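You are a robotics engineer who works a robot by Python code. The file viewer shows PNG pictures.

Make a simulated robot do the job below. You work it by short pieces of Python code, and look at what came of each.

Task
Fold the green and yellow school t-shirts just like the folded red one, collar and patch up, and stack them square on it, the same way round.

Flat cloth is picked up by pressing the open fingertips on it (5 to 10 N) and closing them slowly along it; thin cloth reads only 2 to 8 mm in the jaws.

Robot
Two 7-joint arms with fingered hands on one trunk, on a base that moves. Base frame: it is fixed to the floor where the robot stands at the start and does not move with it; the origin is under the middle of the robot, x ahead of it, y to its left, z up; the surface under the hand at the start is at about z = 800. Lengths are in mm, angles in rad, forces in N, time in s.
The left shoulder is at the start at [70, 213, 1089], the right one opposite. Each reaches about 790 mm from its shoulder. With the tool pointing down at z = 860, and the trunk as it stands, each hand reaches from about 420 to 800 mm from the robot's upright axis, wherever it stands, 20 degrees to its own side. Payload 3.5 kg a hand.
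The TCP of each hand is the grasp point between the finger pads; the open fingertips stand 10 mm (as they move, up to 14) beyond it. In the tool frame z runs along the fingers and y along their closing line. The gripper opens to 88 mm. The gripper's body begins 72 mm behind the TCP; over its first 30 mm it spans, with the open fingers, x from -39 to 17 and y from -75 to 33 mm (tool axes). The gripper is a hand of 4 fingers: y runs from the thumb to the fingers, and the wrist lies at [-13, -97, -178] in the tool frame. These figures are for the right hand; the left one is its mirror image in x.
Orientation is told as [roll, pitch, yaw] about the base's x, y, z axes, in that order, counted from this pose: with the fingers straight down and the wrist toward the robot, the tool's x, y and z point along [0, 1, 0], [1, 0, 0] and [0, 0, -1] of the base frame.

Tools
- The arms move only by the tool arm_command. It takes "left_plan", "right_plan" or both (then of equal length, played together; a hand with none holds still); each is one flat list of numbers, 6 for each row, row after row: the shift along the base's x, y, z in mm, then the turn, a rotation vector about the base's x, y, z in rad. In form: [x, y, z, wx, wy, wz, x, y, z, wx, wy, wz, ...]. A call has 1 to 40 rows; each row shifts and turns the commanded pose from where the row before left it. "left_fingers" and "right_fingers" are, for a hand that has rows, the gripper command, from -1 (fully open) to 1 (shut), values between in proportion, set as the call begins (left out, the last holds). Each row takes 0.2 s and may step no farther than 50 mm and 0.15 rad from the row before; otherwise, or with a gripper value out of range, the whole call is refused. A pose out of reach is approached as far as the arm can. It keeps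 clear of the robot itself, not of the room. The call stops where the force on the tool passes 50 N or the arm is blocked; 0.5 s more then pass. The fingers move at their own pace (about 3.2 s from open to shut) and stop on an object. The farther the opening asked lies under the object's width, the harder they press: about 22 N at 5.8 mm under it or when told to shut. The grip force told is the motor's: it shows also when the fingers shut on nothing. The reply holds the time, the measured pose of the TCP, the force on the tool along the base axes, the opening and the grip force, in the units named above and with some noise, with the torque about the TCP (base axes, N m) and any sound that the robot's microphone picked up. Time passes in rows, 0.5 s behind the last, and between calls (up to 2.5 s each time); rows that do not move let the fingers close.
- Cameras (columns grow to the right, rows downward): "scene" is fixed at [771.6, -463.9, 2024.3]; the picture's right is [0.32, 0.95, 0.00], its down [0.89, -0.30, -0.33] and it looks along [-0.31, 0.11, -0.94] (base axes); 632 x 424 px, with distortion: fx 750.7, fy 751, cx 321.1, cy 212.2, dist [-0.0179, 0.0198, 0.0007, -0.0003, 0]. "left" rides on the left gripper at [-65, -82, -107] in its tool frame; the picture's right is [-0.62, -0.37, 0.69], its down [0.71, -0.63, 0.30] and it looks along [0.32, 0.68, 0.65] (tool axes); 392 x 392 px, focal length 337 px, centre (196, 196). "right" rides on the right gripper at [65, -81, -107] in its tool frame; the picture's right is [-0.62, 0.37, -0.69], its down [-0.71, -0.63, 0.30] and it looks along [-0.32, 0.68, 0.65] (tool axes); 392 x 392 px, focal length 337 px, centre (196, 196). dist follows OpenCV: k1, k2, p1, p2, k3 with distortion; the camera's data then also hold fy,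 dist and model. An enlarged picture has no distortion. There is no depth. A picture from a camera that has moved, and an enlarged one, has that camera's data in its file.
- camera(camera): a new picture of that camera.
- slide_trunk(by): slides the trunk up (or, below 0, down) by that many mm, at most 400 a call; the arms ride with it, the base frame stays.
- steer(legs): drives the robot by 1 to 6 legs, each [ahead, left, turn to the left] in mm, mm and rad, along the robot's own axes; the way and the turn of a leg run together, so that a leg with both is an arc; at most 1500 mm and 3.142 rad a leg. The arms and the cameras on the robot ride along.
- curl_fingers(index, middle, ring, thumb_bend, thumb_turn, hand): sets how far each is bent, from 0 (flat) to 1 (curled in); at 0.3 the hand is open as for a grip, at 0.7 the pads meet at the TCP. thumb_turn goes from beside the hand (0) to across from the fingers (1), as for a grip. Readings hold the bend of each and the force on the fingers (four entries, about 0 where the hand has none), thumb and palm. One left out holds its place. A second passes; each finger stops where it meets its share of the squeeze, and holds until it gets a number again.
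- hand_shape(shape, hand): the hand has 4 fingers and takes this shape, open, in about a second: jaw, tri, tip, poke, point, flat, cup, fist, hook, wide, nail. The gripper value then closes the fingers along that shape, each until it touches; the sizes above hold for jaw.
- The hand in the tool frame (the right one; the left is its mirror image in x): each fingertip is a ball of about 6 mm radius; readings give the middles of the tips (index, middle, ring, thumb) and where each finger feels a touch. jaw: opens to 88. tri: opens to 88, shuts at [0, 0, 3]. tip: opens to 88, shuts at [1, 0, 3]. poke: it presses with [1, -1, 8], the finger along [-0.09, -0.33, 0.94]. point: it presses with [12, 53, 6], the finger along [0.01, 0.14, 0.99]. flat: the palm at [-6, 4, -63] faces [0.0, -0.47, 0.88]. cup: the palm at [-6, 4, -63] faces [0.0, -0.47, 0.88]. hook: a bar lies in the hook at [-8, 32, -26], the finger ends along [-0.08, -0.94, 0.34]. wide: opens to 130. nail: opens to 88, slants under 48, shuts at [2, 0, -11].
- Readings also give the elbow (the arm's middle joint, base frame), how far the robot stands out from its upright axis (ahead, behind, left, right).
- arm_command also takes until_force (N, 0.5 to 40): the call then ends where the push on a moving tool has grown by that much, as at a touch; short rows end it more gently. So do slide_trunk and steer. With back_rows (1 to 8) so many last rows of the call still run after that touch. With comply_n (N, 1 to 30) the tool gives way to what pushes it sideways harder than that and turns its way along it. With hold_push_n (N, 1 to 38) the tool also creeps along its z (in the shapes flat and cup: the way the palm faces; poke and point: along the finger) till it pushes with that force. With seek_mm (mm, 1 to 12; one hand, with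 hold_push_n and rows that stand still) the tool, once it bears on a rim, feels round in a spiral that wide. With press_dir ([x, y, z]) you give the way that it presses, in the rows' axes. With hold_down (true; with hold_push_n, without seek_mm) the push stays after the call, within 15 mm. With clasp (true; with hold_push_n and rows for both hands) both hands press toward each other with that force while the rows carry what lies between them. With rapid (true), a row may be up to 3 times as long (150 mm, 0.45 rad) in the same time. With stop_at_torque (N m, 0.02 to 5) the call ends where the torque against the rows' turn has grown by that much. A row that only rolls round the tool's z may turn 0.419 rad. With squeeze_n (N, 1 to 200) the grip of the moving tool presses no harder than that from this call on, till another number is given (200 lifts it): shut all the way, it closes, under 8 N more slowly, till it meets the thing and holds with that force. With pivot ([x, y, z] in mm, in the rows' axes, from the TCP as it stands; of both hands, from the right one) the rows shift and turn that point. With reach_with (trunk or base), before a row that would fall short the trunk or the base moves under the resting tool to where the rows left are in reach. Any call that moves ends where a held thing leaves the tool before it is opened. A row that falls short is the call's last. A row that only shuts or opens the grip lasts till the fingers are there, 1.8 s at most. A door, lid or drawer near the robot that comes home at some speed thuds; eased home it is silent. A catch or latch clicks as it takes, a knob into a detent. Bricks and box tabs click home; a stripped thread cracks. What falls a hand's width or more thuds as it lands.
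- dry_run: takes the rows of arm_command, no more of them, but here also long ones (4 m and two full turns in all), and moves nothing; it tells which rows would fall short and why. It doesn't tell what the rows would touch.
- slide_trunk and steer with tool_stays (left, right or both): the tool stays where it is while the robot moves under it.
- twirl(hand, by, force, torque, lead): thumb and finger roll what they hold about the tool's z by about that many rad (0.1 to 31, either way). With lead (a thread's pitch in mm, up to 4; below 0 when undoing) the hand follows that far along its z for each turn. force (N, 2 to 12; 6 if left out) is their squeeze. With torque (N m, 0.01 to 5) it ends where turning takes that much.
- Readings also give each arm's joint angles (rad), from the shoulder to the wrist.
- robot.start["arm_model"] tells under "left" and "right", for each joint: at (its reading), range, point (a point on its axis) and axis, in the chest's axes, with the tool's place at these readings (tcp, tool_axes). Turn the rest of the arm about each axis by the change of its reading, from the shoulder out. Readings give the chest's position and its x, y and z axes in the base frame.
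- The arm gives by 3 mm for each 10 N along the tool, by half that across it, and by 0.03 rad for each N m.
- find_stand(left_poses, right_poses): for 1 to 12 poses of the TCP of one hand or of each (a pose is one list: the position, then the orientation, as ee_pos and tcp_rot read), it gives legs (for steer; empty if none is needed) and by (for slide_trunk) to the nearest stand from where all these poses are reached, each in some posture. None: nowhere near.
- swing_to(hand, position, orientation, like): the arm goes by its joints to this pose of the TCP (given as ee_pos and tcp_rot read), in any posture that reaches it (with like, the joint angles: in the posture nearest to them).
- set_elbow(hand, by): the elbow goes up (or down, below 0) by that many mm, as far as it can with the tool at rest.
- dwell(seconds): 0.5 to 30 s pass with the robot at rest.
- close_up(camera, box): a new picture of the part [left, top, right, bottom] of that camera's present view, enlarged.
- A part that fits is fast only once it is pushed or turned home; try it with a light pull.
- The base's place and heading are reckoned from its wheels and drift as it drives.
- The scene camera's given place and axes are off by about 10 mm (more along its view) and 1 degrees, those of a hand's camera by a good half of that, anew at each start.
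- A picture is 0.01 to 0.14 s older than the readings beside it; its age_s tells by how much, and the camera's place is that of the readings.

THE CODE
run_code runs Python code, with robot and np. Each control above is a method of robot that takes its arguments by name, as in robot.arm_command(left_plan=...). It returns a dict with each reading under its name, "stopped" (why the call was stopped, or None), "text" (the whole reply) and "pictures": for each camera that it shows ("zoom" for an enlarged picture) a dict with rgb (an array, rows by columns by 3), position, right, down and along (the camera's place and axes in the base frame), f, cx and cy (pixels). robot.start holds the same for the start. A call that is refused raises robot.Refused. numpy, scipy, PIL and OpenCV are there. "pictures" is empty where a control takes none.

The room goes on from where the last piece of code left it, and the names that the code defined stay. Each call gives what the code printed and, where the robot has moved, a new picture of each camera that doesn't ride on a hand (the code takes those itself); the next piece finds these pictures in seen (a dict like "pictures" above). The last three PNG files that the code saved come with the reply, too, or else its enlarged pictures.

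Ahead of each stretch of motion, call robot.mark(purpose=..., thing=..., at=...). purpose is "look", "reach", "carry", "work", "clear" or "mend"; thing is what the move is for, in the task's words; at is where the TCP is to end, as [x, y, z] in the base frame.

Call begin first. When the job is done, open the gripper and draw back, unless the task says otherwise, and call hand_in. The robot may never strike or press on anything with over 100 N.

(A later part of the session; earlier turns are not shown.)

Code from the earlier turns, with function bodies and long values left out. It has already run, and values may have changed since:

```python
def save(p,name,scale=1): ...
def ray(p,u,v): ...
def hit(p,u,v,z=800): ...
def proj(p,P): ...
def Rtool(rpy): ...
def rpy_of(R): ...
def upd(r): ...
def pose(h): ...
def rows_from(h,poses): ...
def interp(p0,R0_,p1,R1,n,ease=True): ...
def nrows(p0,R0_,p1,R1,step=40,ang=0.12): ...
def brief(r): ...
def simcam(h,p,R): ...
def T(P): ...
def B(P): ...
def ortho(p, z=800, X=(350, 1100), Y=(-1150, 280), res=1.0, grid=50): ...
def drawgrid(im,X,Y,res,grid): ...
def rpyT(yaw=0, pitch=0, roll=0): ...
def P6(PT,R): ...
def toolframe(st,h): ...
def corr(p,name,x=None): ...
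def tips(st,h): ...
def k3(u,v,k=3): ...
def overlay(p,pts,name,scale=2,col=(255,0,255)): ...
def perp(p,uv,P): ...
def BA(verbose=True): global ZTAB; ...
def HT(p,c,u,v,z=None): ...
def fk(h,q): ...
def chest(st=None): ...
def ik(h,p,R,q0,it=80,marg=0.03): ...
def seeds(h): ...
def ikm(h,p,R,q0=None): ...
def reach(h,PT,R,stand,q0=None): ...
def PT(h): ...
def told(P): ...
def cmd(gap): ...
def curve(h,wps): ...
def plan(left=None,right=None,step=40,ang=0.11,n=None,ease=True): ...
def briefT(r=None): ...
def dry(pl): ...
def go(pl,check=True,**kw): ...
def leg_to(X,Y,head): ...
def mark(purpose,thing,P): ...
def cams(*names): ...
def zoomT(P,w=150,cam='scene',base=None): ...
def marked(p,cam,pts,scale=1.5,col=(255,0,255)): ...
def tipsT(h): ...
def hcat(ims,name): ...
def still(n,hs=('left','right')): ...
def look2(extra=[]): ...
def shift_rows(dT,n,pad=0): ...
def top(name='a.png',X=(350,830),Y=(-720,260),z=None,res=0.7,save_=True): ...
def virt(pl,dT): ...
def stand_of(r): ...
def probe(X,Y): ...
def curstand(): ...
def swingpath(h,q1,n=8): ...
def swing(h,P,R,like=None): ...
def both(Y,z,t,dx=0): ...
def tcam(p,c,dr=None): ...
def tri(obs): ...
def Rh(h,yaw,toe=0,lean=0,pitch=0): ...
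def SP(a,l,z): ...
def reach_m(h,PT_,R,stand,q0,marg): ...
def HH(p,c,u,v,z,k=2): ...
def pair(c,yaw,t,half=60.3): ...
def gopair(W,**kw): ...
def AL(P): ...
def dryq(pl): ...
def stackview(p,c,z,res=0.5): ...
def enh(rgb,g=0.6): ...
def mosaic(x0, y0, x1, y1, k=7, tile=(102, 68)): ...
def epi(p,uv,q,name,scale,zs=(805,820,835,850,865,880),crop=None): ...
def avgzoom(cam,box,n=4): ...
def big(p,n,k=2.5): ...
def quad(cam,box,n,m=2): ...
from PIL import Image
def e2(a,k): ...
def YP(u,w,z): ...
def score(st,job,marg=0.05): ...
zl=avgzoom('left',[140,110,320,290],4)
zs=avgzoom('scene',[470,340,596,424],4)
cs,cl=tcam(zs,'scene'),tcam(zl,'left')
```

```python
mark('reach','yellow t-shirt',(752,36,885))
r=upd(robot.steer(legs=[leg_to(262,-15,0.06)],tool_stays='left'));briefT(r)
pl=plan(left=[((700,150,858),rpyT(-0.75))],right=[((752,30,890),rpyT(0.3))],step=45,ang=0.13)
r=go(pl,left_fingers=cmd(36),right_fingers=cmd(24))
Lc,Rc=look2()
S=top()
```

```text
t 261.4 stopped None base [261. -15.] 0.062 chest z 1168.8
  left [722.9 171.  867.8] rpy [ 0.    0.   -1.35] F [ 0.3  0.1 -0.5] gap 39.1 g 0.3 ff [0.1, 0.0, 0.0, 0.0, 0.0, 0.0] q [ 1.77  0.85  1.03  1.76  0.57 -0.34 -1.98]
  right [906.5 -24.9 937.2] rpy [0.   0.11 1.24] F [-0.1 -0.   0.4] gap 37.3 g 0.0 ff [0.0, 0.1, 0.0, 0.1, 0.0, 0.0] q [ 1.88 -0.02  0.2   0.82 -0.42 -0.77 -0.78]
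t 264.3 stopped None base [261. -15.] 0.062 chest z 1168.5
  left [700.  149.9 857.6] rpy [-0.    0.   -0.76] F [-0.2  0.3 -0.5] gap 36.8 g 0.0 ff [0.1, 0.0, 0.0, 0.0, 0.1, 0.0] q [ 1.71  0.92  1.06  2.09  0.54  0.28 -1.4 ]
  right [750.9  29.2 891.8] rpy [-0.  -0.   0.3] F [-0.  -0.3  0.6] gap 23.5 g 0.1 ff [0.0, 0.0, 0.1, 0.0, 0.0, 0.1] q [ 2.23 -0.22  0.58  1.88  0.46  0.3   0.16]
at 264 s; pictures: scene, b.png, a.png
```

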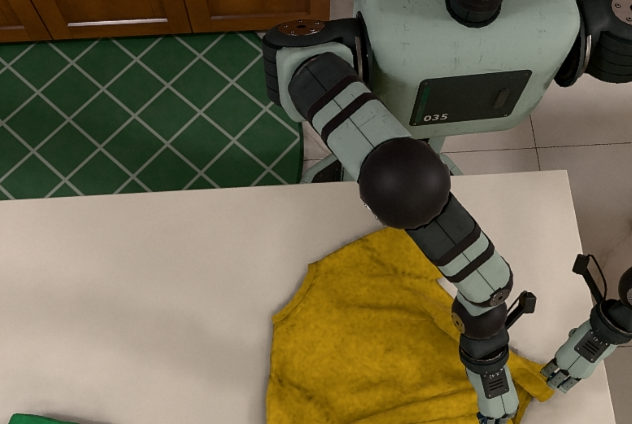

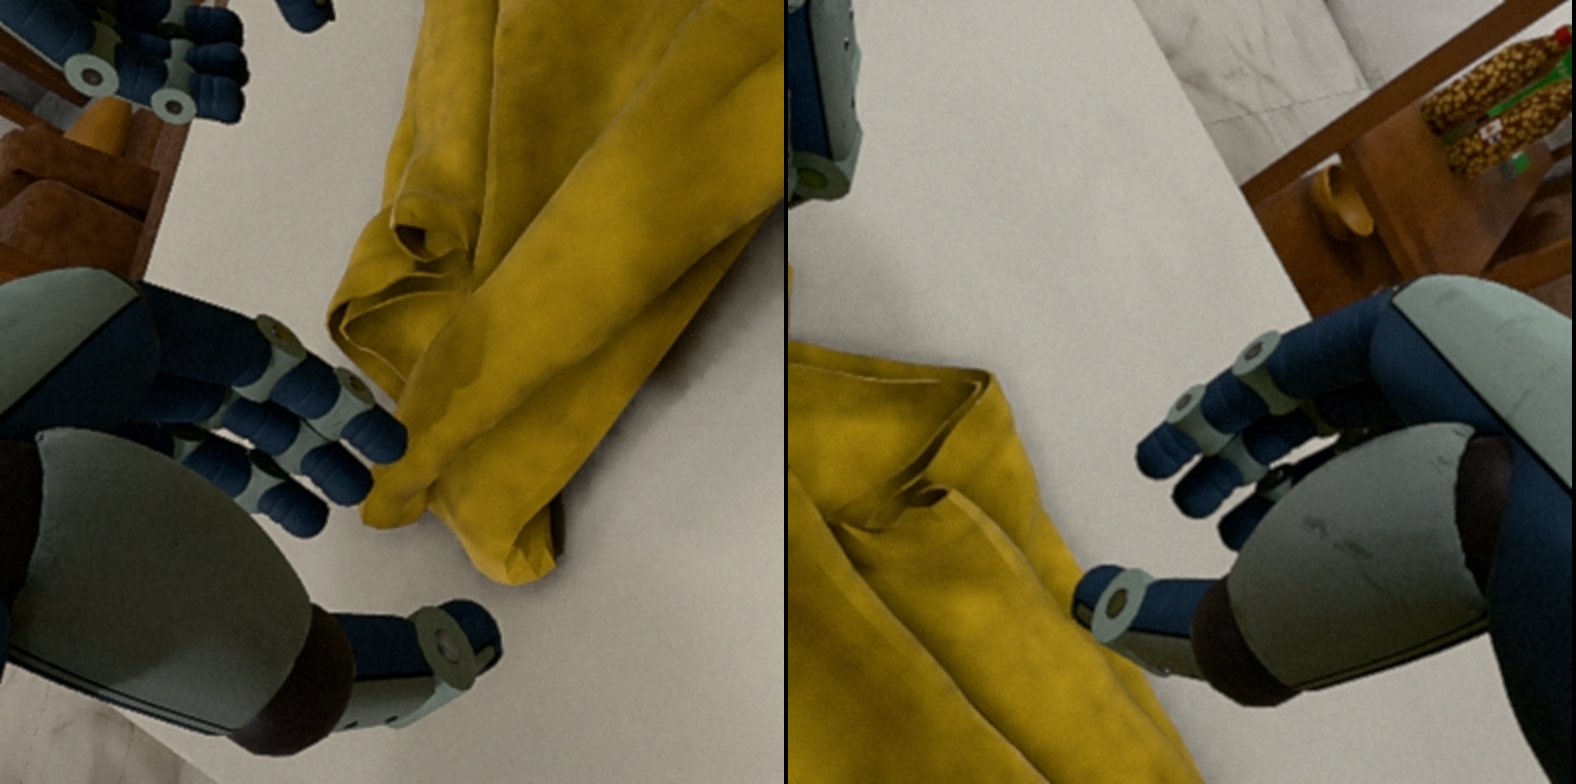

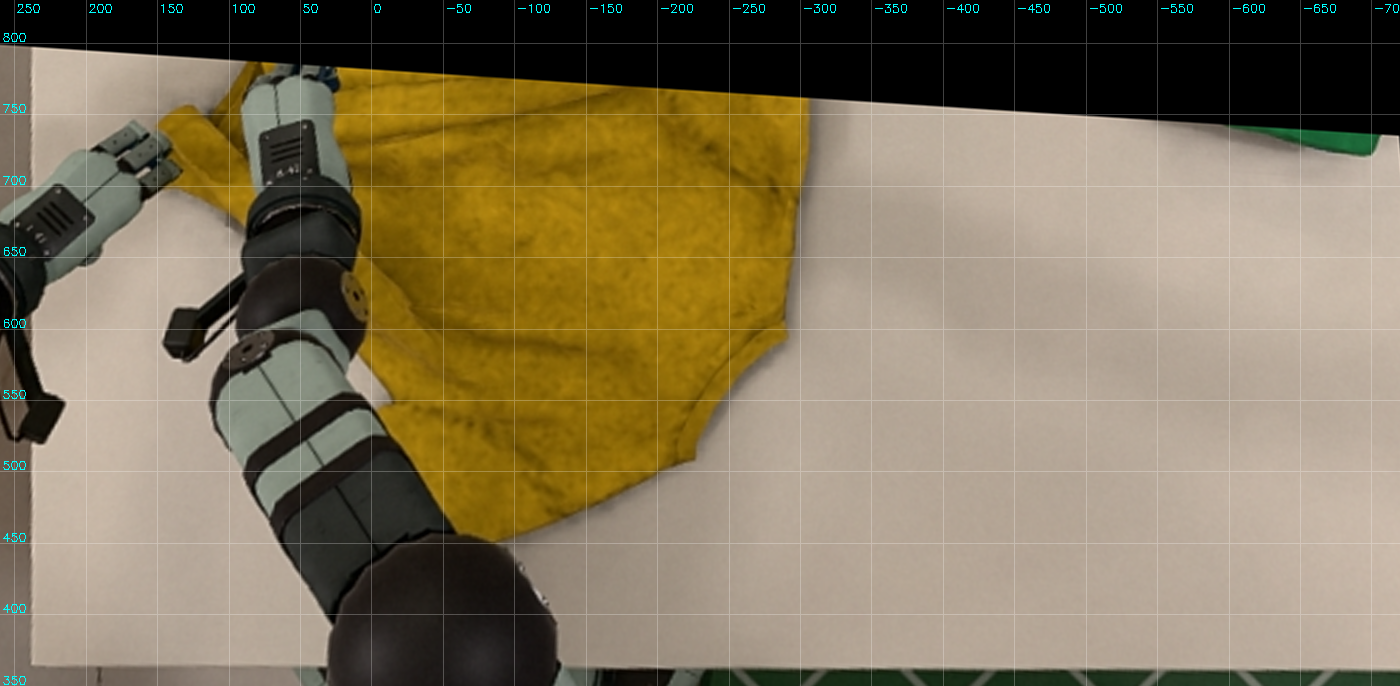

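```python
zl=avgzoom('left',[150,70,300,220],4)
zr=avgzoom('right',[0,170,150,320],4)
zl2=avgzoom('left',[170,190,310,330],4)
Image.fromarray(e2(zr['rgb'],3)).save('a.png'); Image.fromarray(e2(zl['rgb'],3)).save('b.png');Image.fromarray(e2(zl2['rgb'],2)).save('c.png')
```

```text
at 264 s; pictures: a.png, b.png, c.png
```

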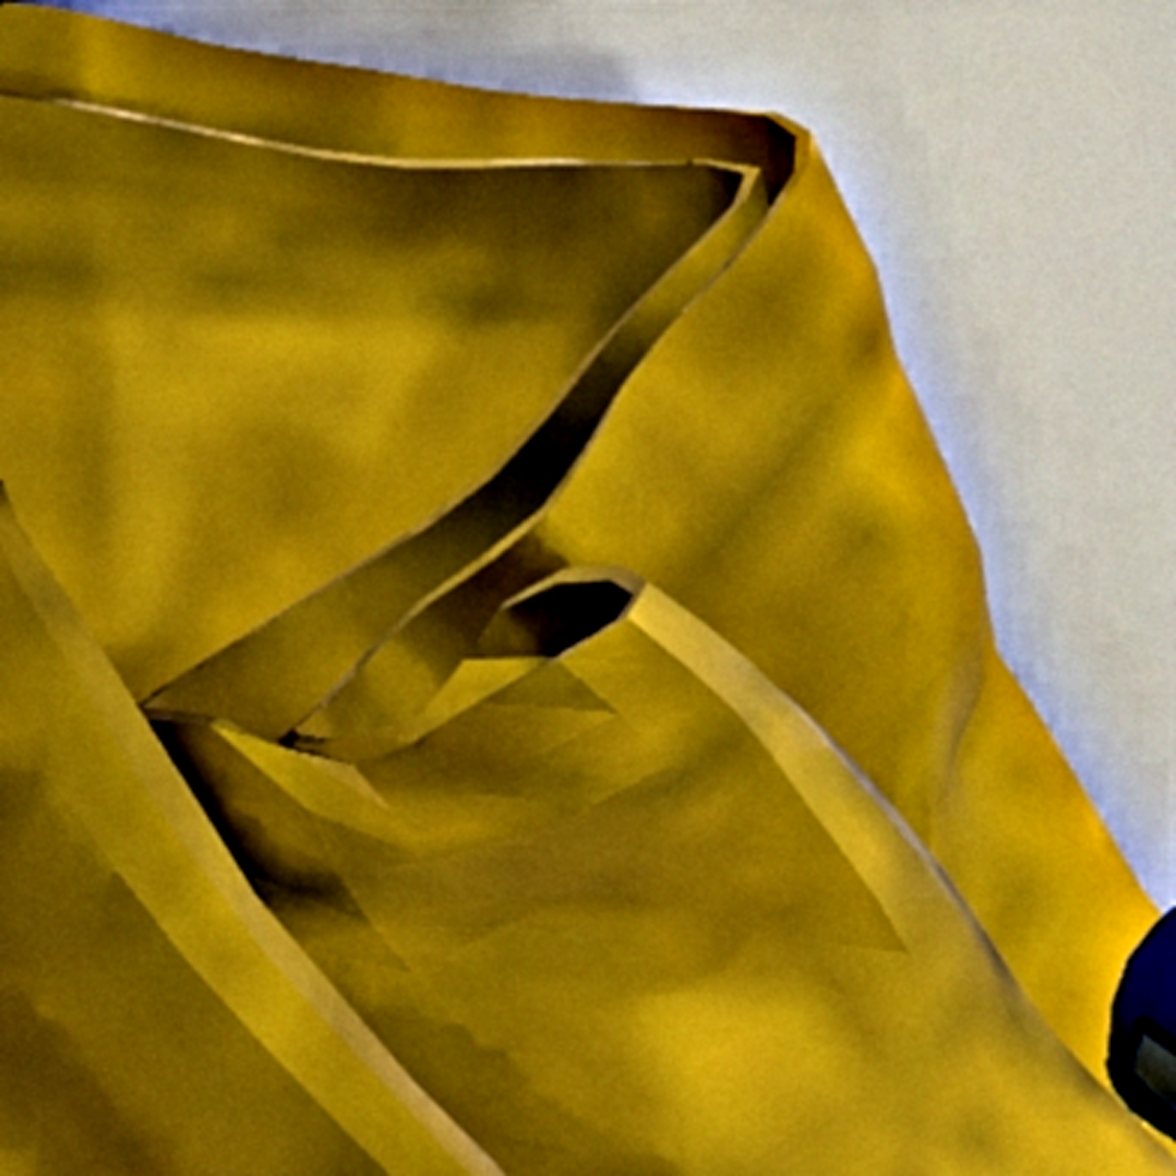

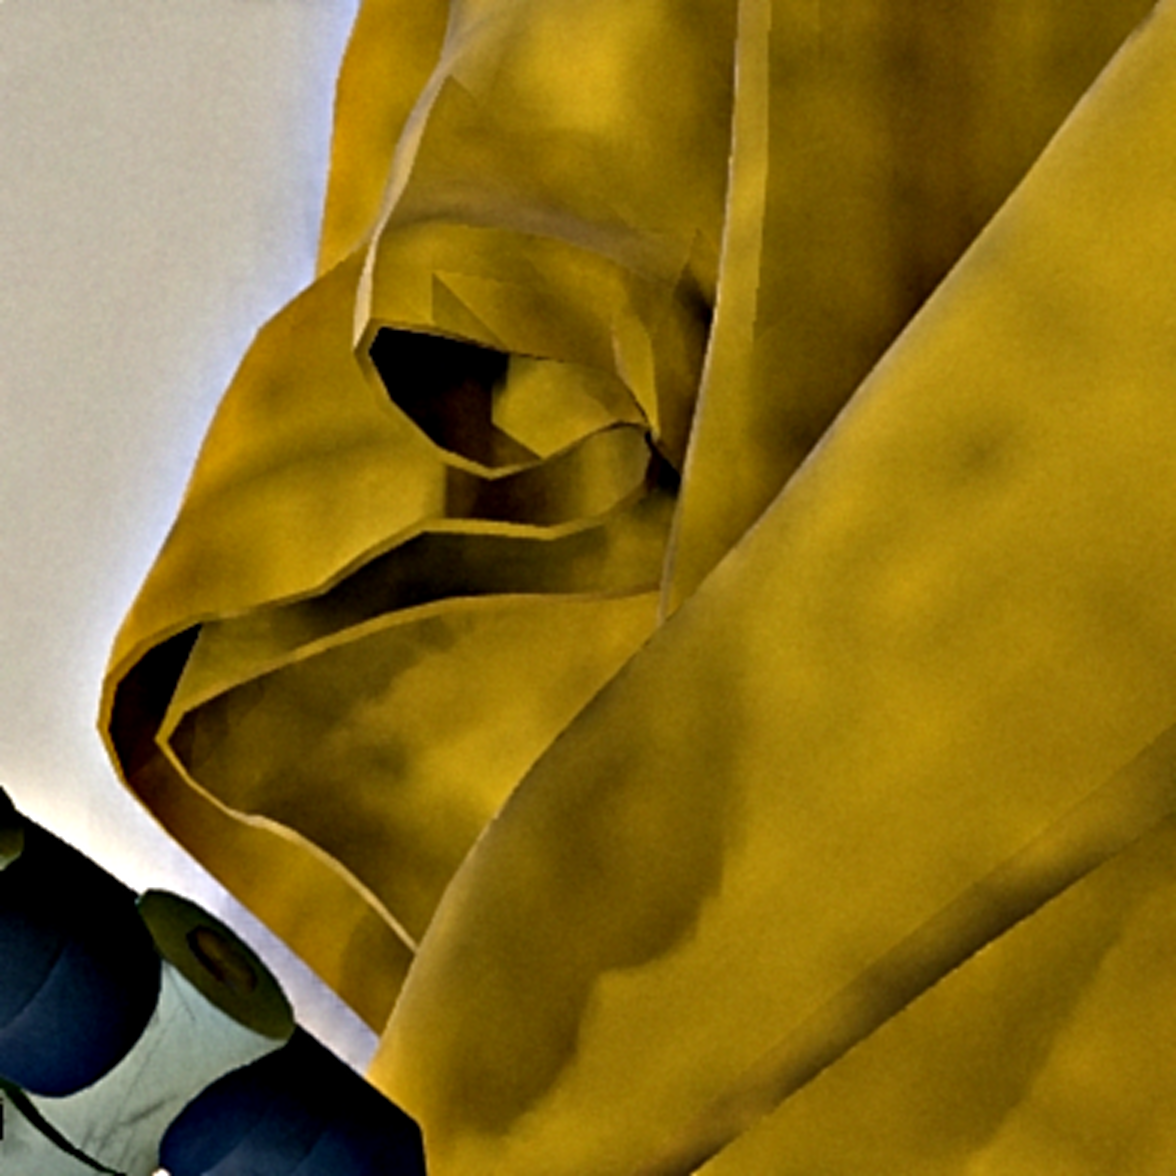

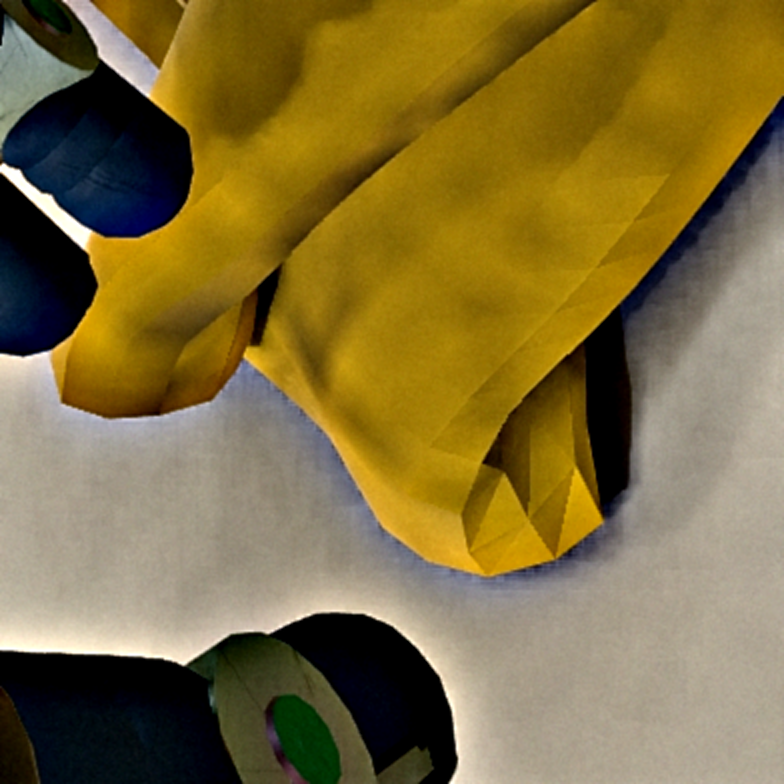

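```python
cl,cr,cl2=tcam(zl,'left'),tcam(zr,'right'),tcam(zl2,'left')
for nm,a,b in [('HL',(645,585),(360,348)),('HLtop',(630,618),(375,322)),('infold',(755,172),(165,740)),('outfold',(808,135),(102,725)),('s',(290,740),(650,432)),('flap',(545,515),(325,590)),('flap2',(415,612),(425,522))]:
    print(nm,tri([(cr,k3(*a,3)),(cl,k3(*b,3))]),tri([(cr,k3(*a,3)),(cs,k3(290,610,2))]) if nm=='HL' else '')
for uv in [(602,522),(487,575),(385,525),(250,355),(585,345)]:
    print(uv,HH(zl2,'left',*uv,805).round(),HH(zl2,'left',*uv,815).round())
```

```text
HL (array([747. ,  56.2, 837.1]), [2.5, 2.5]) (array([752.5,  54.9, 824.6]), [1.4, 1.4])
HLtop (array([744.2,  55.1, 838.3]), [2.5, 2.6]) 
infold (array([785.1,  78.4, 818. ]), [3.0, 3.0]) 
outfold (array([787.4,  78.9, 823.6]), [3.1, 3.1]) 
s (array([729. ,  59.1, 820.9]), [2.5, 2.6]) 
flap (array([754. ,  67.2, 825.1]), [7.8, 7.9]) 
flap2 (array([740.2,  65.6, 828.7]), [6.8, 7.0]) 
(602, 522) [694. 150. 805.] [688. 150. 815.]
(487, 575) [706. 157. 805.] [699. 157. 815.]
(385, 525) [719. 154. 805.] [711. 154. 815.]
(250, 355) [741. 139. 805.] [732. 140. 815.]
(585, 345) [699. 134. 805.] [692. 136. 815.]
at 264 s; pictures: none, as the robot has not moved
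```

```python
mark('reach','yellow t-shirt',(748,44,830))
r=go(plan(left=[((702,142,838),rpyT(-0.55)),((702,141,820),rpyT(-0.5))],right=[((748,43,855),rpyT(0.3)),((748,44,830),rpyT(0.3))],step=18),left_fingers=cmd(30))
r=go(still(6,('right',)),check=False,right_fingers=1)
r=go(still(6,('left',)),check=False,hold_push_n=7)
r=go({'left_plan':shift_rows((4,-2,0),4,4)},check=False,hold_push_n=7,left_fingers=1)
Lc,Rc=look2()
```

```text
t 266.4 stopped None base [261. -15.] 0.062 chest z 1168.5
  left [702.8 141.2 820.7] rpy [ 0.    0.   -0.49] F [-0.1  0.1 -0.3] gap 29.2 g 0.1 ff [0.1, 0.0, 0.1, 0.0, 0.0, 0.1] q [ 1.6   0.82  1.04  2.08  0.51  0.56 -1.16]
  right [747.4  44.  830.1] rpy [-0.    0.01  0.3 ] F [-0.4 -0.1  0.3] gap 23.5 g 0.1 ff [0.0, 0.0, 0.0, 0.0, 0.1, 0.1] q [ 1.99 -0.22  0.62  1.75  0.55  0.4   0.09]
t 269.2 stopped None base [261. -15.] 0.062 chest z 1168.5
  left [702.9 141.1 820.7] rpy [ 0.    0.   -0.49] F [-0.1  0.2 -0.4] gap 29.2 g 0.0 ff [0.1, 0.0, 0.0, 0.1, 0.1, 0.0] q [ 1.6   0.82  1.04  2.08  0.51  0.56 -1.16]
  right [747.5  43.9 830.1] rpy [-0.    0.01  0.3 ] F [-0.1  0.1  0.2] gap 0.0 g 21.9 ff [0.0, 0.1, 0.1, 0.1, 0.1, 0.1] q [ 1.99 -0.22  0.62  1.75  0.55  0.4   0.09]
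t 270.9 stopped None base [261. -15.] 0.062 chest z 1168.5
  left [703.6 140.5 812.8] rpy [ 0.   -0.01 -0.49] F [ 0.3 -0.   6.1] gap 29.9 g 0.1 ff [0.0, 0.1, 0.1, 0.0, 0.0, 0.0] q [ 1.58  0.82  1.03  2.06  0.47  0.57 -1.2 ]
  right [747.4  44.  830. ] rpy [-0.    0.01  0.3 ] F [-0.   0.1  0.4] gap 0.0 g 22.5 ff [0.1, 0.1, 0.0, 0.0, 0.1, 0.1] q [ 1.99 -0.22  0.62  1.75  0.55  0.4   0.09]
t 273.1 stopped None base [261. -15.] 0.062 chest z 1168.5
  left [708.4 138.  813.7] rpy [ 0.   -0.01 -0.49] F [ 0.8 -0.1  7.1] gap 0.0 g 21.8 ff [0.0, 0.1, 0.0, 0.0, 0.1, 0.0] q [ 1.58  0.81  1.03  2.05  0.48  0.56 -1.18]
  right [747.3  44.  830.2] rpy [-0.    0.01  0.3 ] F [ 0.  -0.1  0.4] gap 0.0 g 22.2 ff [0.1, 0.1, 0.0, 0.1, 0.1, 0.0] q [ 1.99 -0.22  0.62  1.75  0.55  0.4   0.09]
at 273 s; pictures: scene, b.png
```

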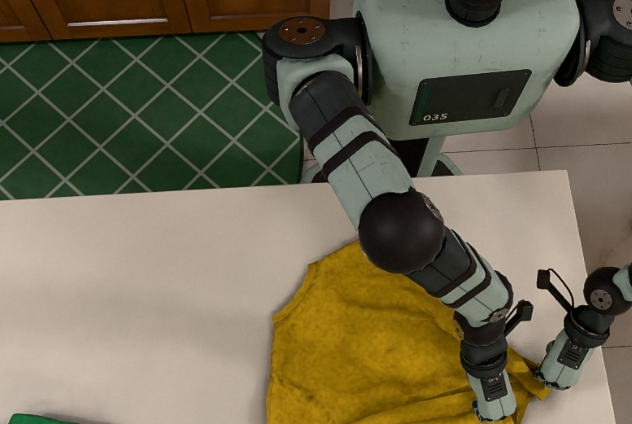

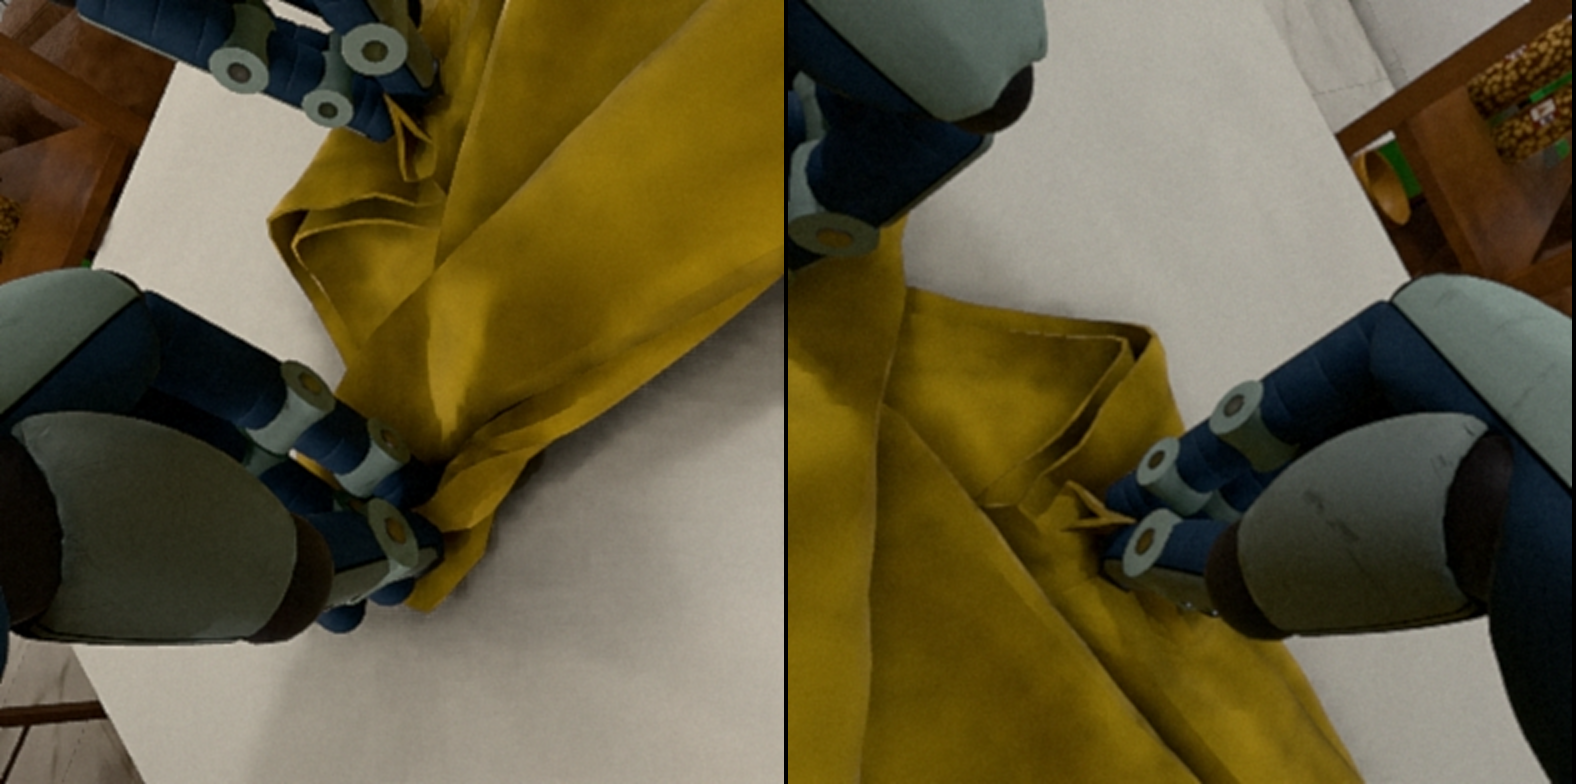

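```python
mark('work','yellow t-shirt',(908,12,860))
pl=plan(left=[((706,141,835),None),((700,155,855),None),((692,172,858),rpyT(-0.62))],right=[((757,42,858),None),((820,32,885),None),((908,12,865),rpyT(0.1))],step=28)
r=go(pl)
Lc,Rc=look2()
S=top()
```

```text
t 275.6 stopped None base [261. -15.] 0.062 chest z 1168.5
  left [690.4 172.3 854.9] rpy [-0.    0.   -0.63] F [ 2.  -1.1 -0.2] gap 0.0 g 22.1 ff [0.1, 0.1, 0.0, 0.0, 0.1, 0.1] q [ 1.74  0.99  1.01  2.15  0.54  0.37 -1.32]
  right [908.3  12.3 864.6] rpy [ 0.  -0.   0.1] F [-1.7  0.9  0.3] gap 0.0 g 21.5 ff [0.1, 0.1, 0.0, 0.1, 0.0, 0.1] q [ 1.86 -0.19  0.5   1.1   0.51 -0.04 -0.08]
at 276 s; pictures: scene, b.png, a.png
```

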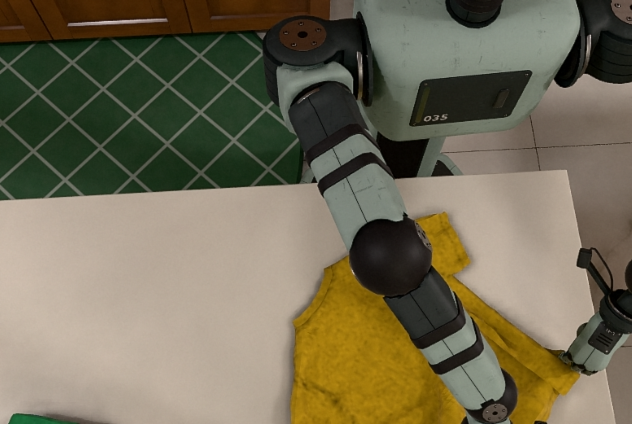

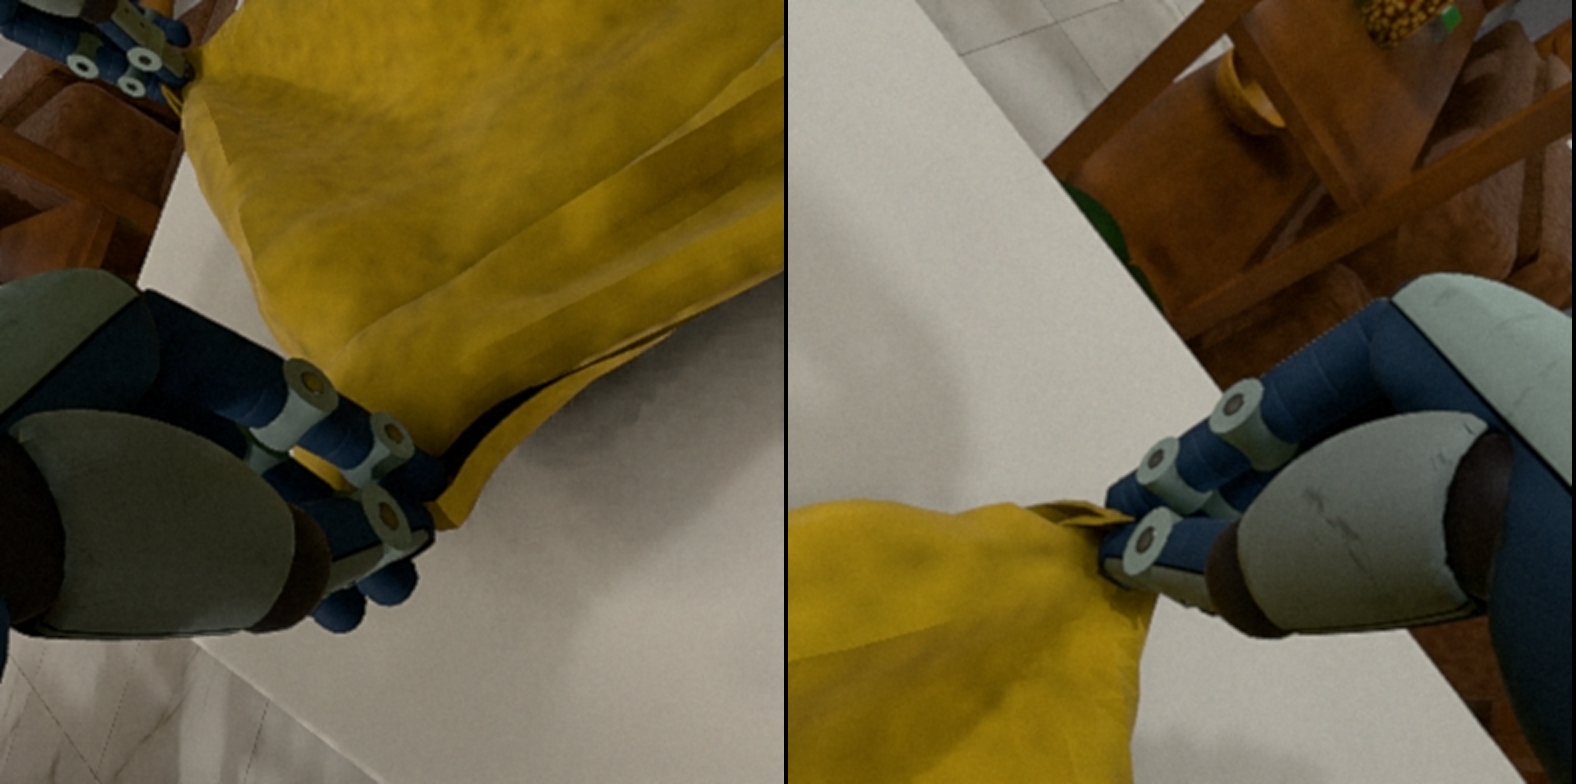

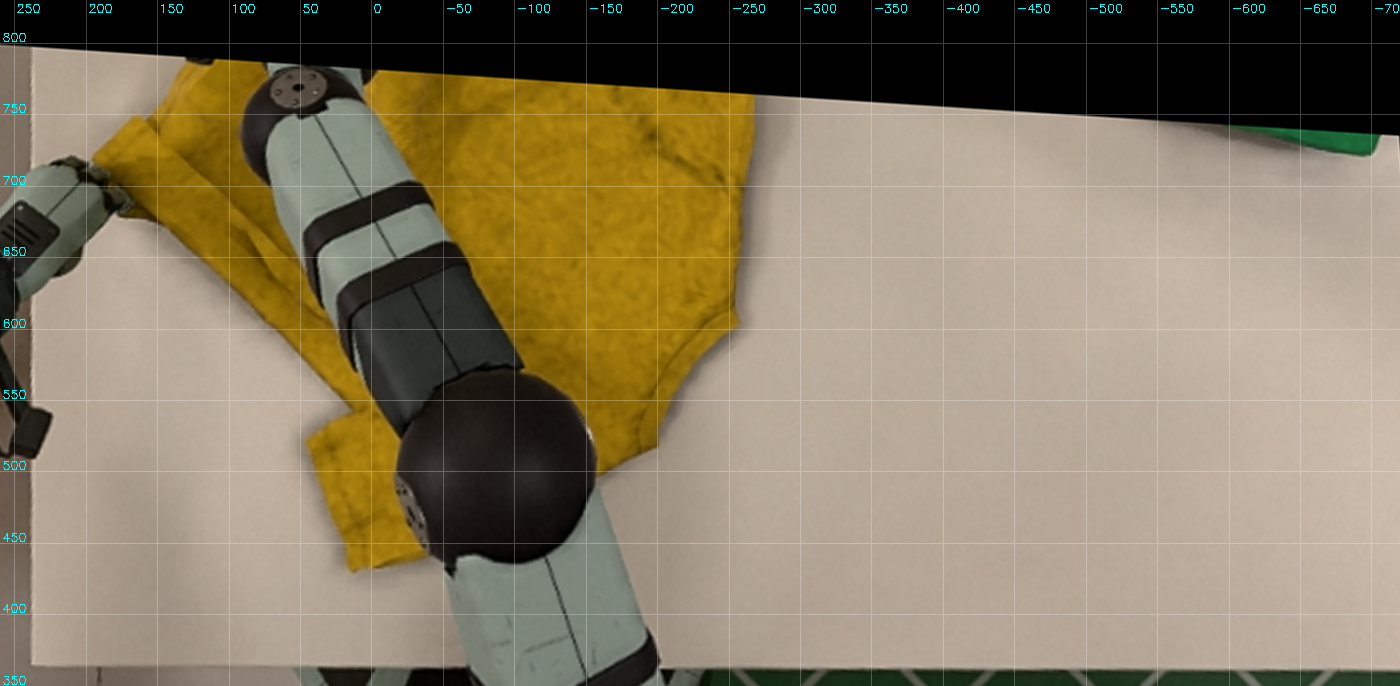

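```python
mark('work','yellow t-shirt',(690,170,820))
r=go(plan(left=[((690,170,820),None)],right=[((906,9,824),rpyT(0.1,0.15))],step=18))
mark('clear','yellow t-shirt',(668,186,858))
r=go({'left_plan':shift_rows((-11,8,0),4,1)},check=False,left_fingers=cmd(32))
r=go(plan(left=[((674,182,840),None),((668,186,858),None)],step=22))
Lc,Rc=look2()
S=top()
```

```text
t 277.0 stopped None base [261. -15.] 0.062 chest z 1168.5
  left [689.5 170.7 819.5] rpy [-0.    0.01 -0.63] F [ 1.5 -1.  -0.2] gap 0.0 g 22.3 ff [0.1, 0.1, 0.1, 0.1, 0.0, 0.1] q [ 1.64  0.96  0.97  2.09  0.42  0.4  -1.4 ]
  right [906.6   8.4 823.8] rpy [-0.    0.15  0.1 ] F [-1.5  1.3  0.3] gap 0.0 g 22.4 ff [0.0, 0.0, 0.0, 0.0, 0.1, 0.0] q [ 1.7  -0.24  0.44  0.83  0.5  -0.28 -0.14]
t 278.4 stopped None base [261. -15.] 0.062 chest z 1169.0
  left [678.7 178.6 819.2] rpy [-0.    0.01 -0.63] F [-0.   0.1  0. ] gap 32.7 g 0.1 ff [0.0, 0.0, 0.0, 0.1, 0.0, 0.0] q [ 1.62  1.01  0.99  2.12  0.43  0.41 -1.44]
  right [906.6   8.4 824.1] rpy [-0.    0.15  0.1 ] F [-0.2  0.2  0.5] gap 0.0 g 22.0 ff [0.0, 0.0, 0.1, 0.1, 0.0, 0.0] q [ 1.69 -0.24  0.44  0.82  0.5  -0.29 -0.14]
t 279.4 stopped None base [261. -15.] 0.062 chest z 1168.9
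  left [667.7 186.2 857.4] rpy [-0.    0.01 -0.63] F [ 0.1  0.4 -0.4] gap 33.1 g 0.1 ff [0.0, 0.0, 0.1, 0.0, 0.0, 0.0] q [ 1.75  1.09  1.    2.23  0.55  0.38 -1.36]
  right [906.4   8.6 824.1] rpy [-0.    0.15  0.1 ] F [-0.2  0.   0.4] gap 0.0 g 22.3 ff [0.0, 0.1, 0.0, 0.0, 0.0, 0.0] q [ 1.69 -0.24  0.44  0.82  0.5  -0.29 -0.14]
at 279 s; pictures: scene, b.png, a.png
```

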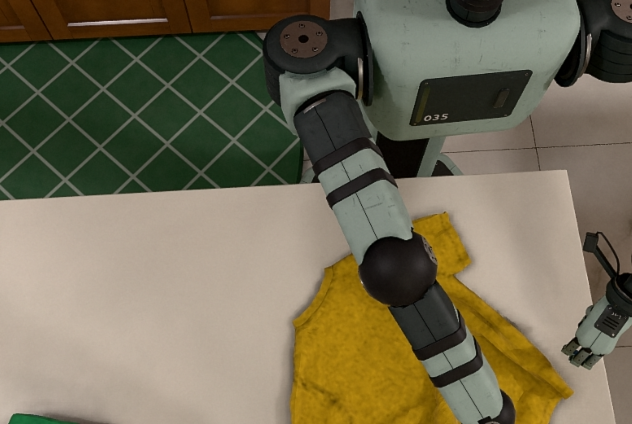

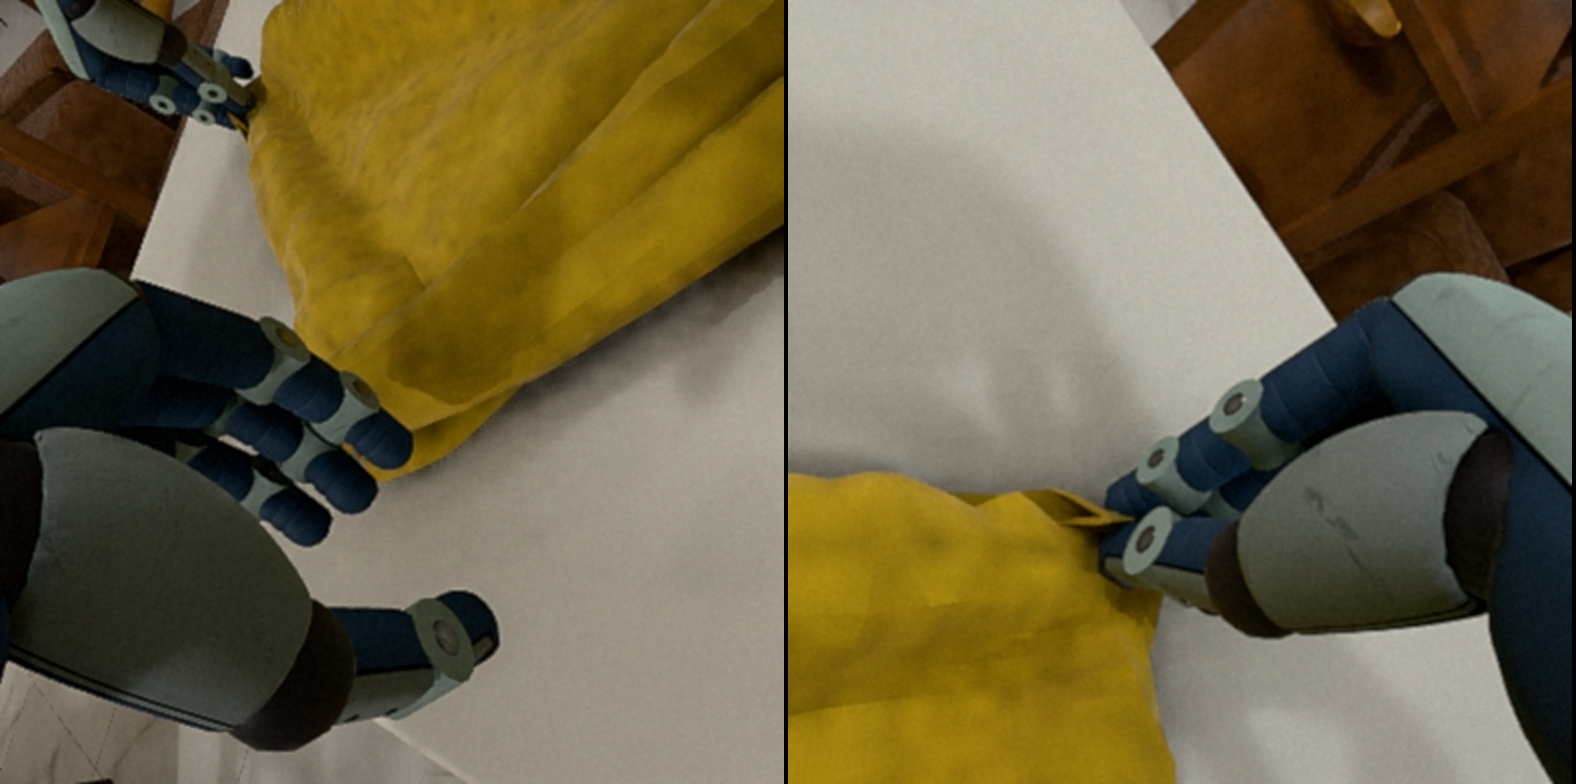

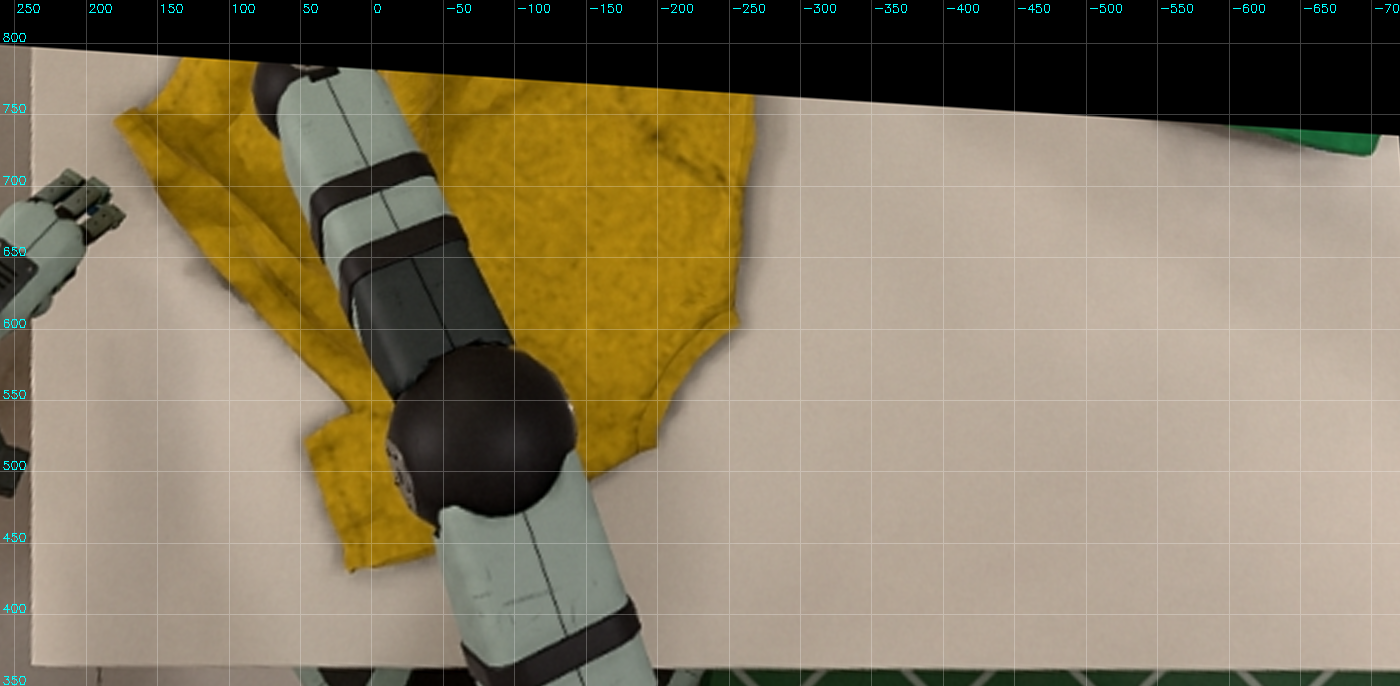

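```python
zl=avgzoom('left',[120,90,320,290],4)
zs=avgzoom('scene',[440,300,626,424],4)
Image.fromarray(e2(zs['rgb'],2)).save('a.png'); Image.fromarray(e2(zl['rgb'],3)).save('b.png')
zs2=avgzoom('scene',[500,350,611,424],4);Image.fromarray(e2(zs2['rgb'],2)).save('c.png')
```

```text
at 279 s; pictures: a.png, b.png, c.png
```

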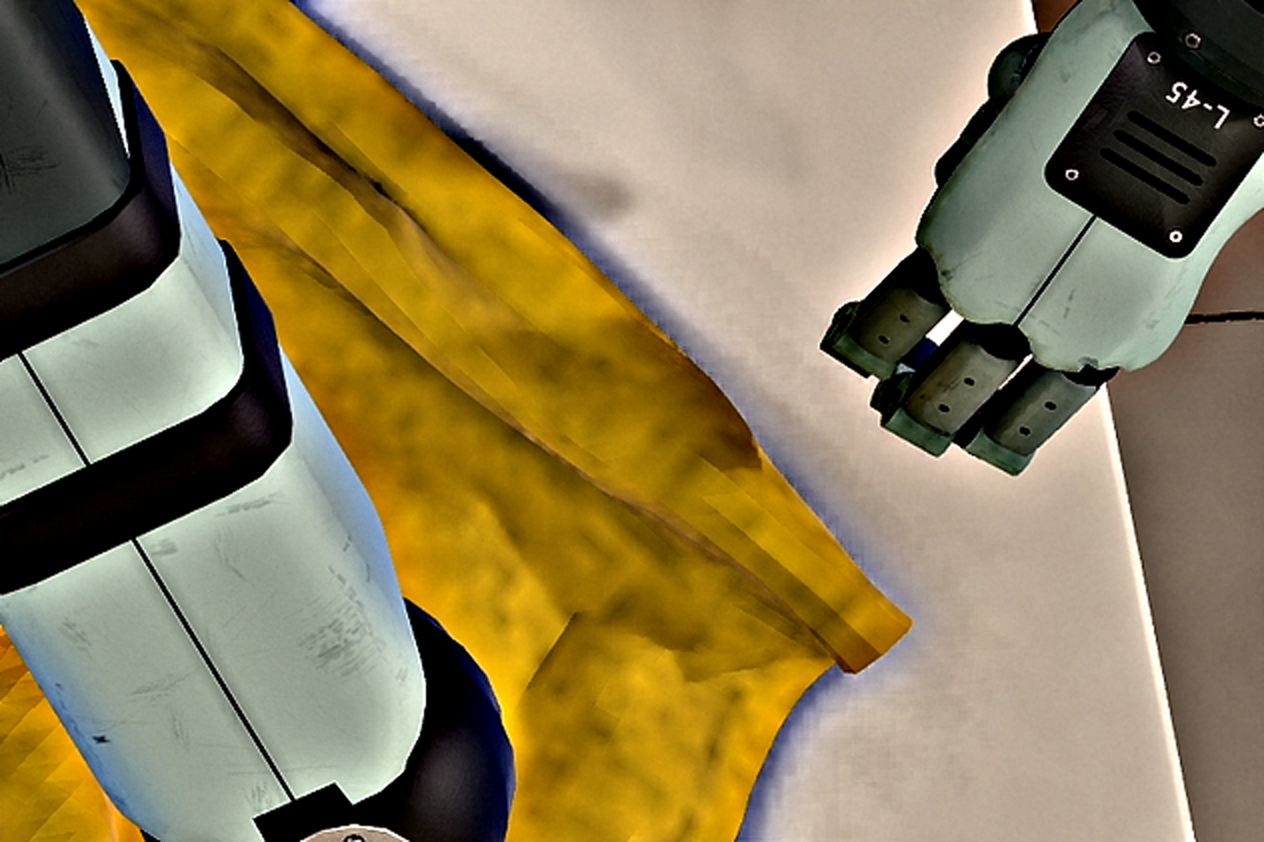

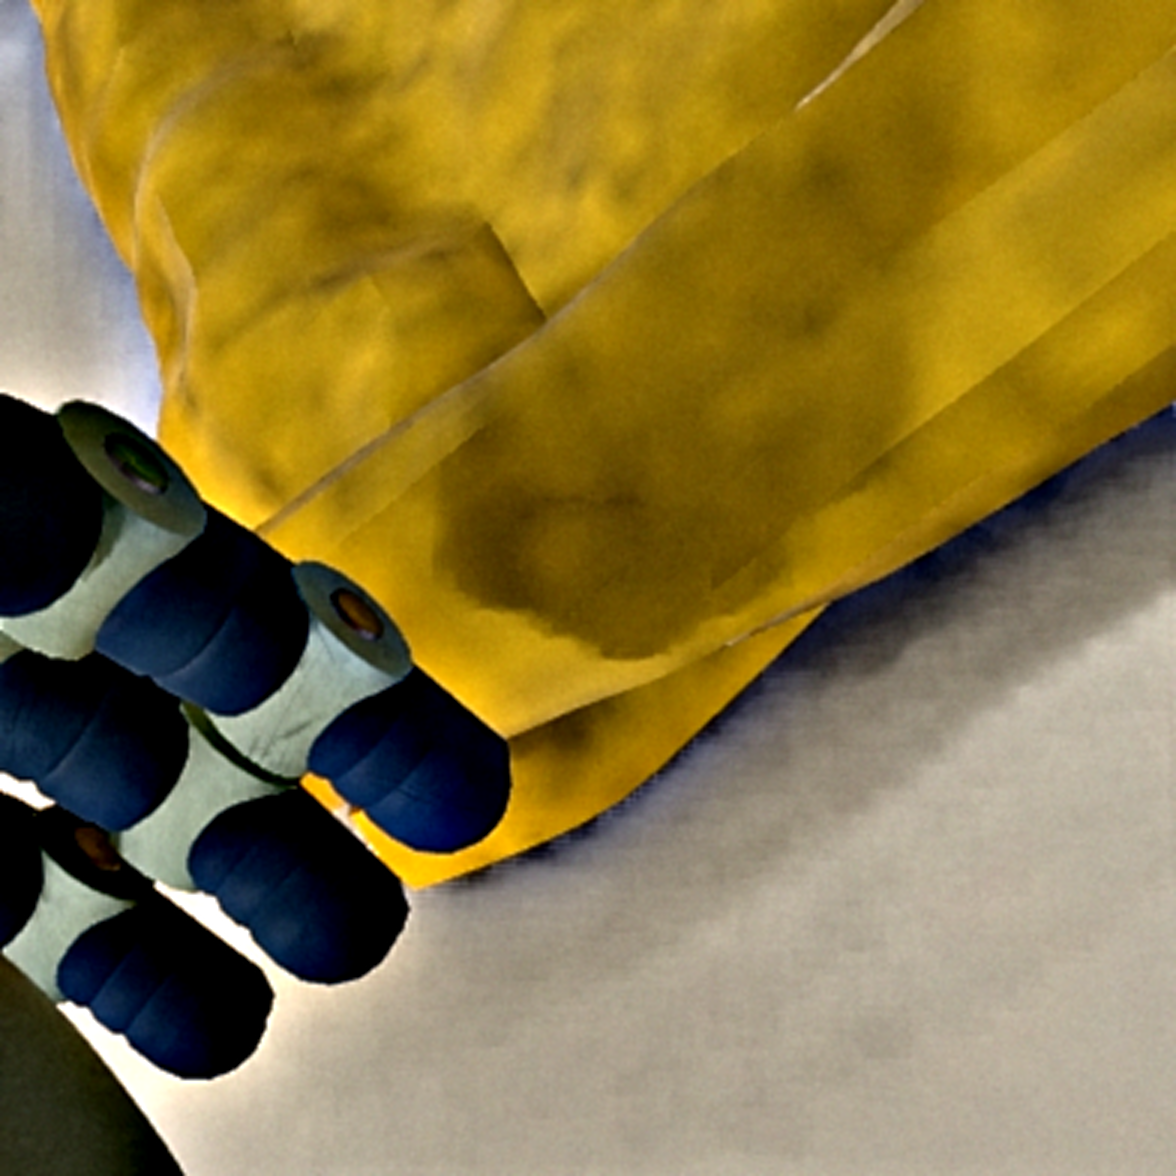

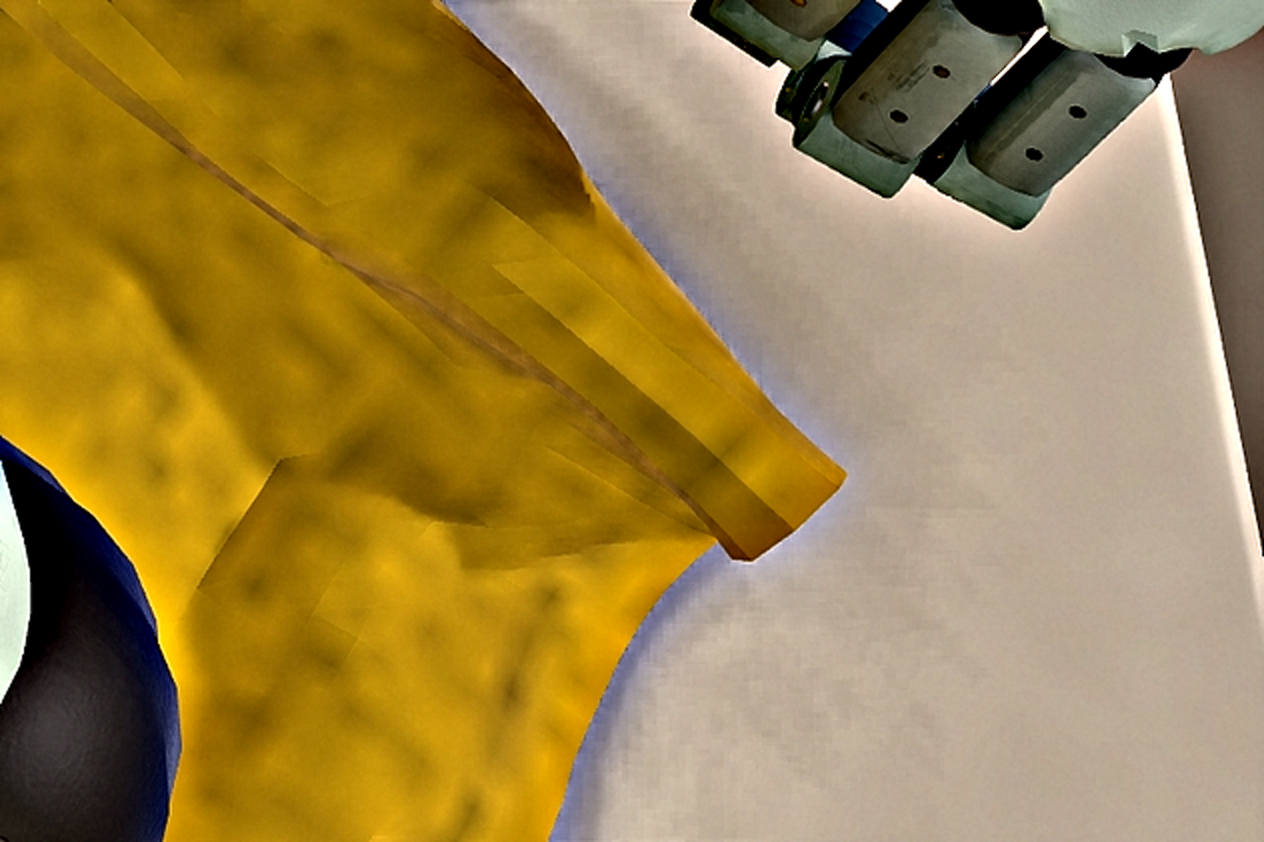

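```python
print(tri([(tcam(zs2,'scene'),k3(845,478,2)),(tcam(zl,'left'),k3(412,888,3))]))
for uv in [(412,888),(620,800),(825,603),(270,530),(545,325)]: print(uv,HH(zl,'left',*uv,806,3).round(),HH(zl,'left',*uv,820,3).round())
for uv in [(845,478),(745,560),(590,190),(560,385),(290,455)]: print(uv,HH(zs2,'scene',*uv,812).round())
```

```text
(array([743.8, 181.3, 797.9]), [3.6, 3.8])
(412, 888) [733. 178. 806.] [718. 178. 820.]
(620, 800) [706. 163. 806.] [693. 164. 820.]
(825, 603) [687. 139. 806.] [676. 143. 820.]
(270, 530) [780. 137. 806.] [761. 141. 820.]
(545, 325) [739. 108. 806.] [723. 115. 820.]
(845, 478) [746. 180. 812.]
(745, 560) [756. 164. 812.]
(590, 190) [705. 152. 812.]
(560, 385) [731. 143. 812.]
(290, 455) [738. 104. 812.]
at 279 s; pictures: none, as the robot has not moved
```

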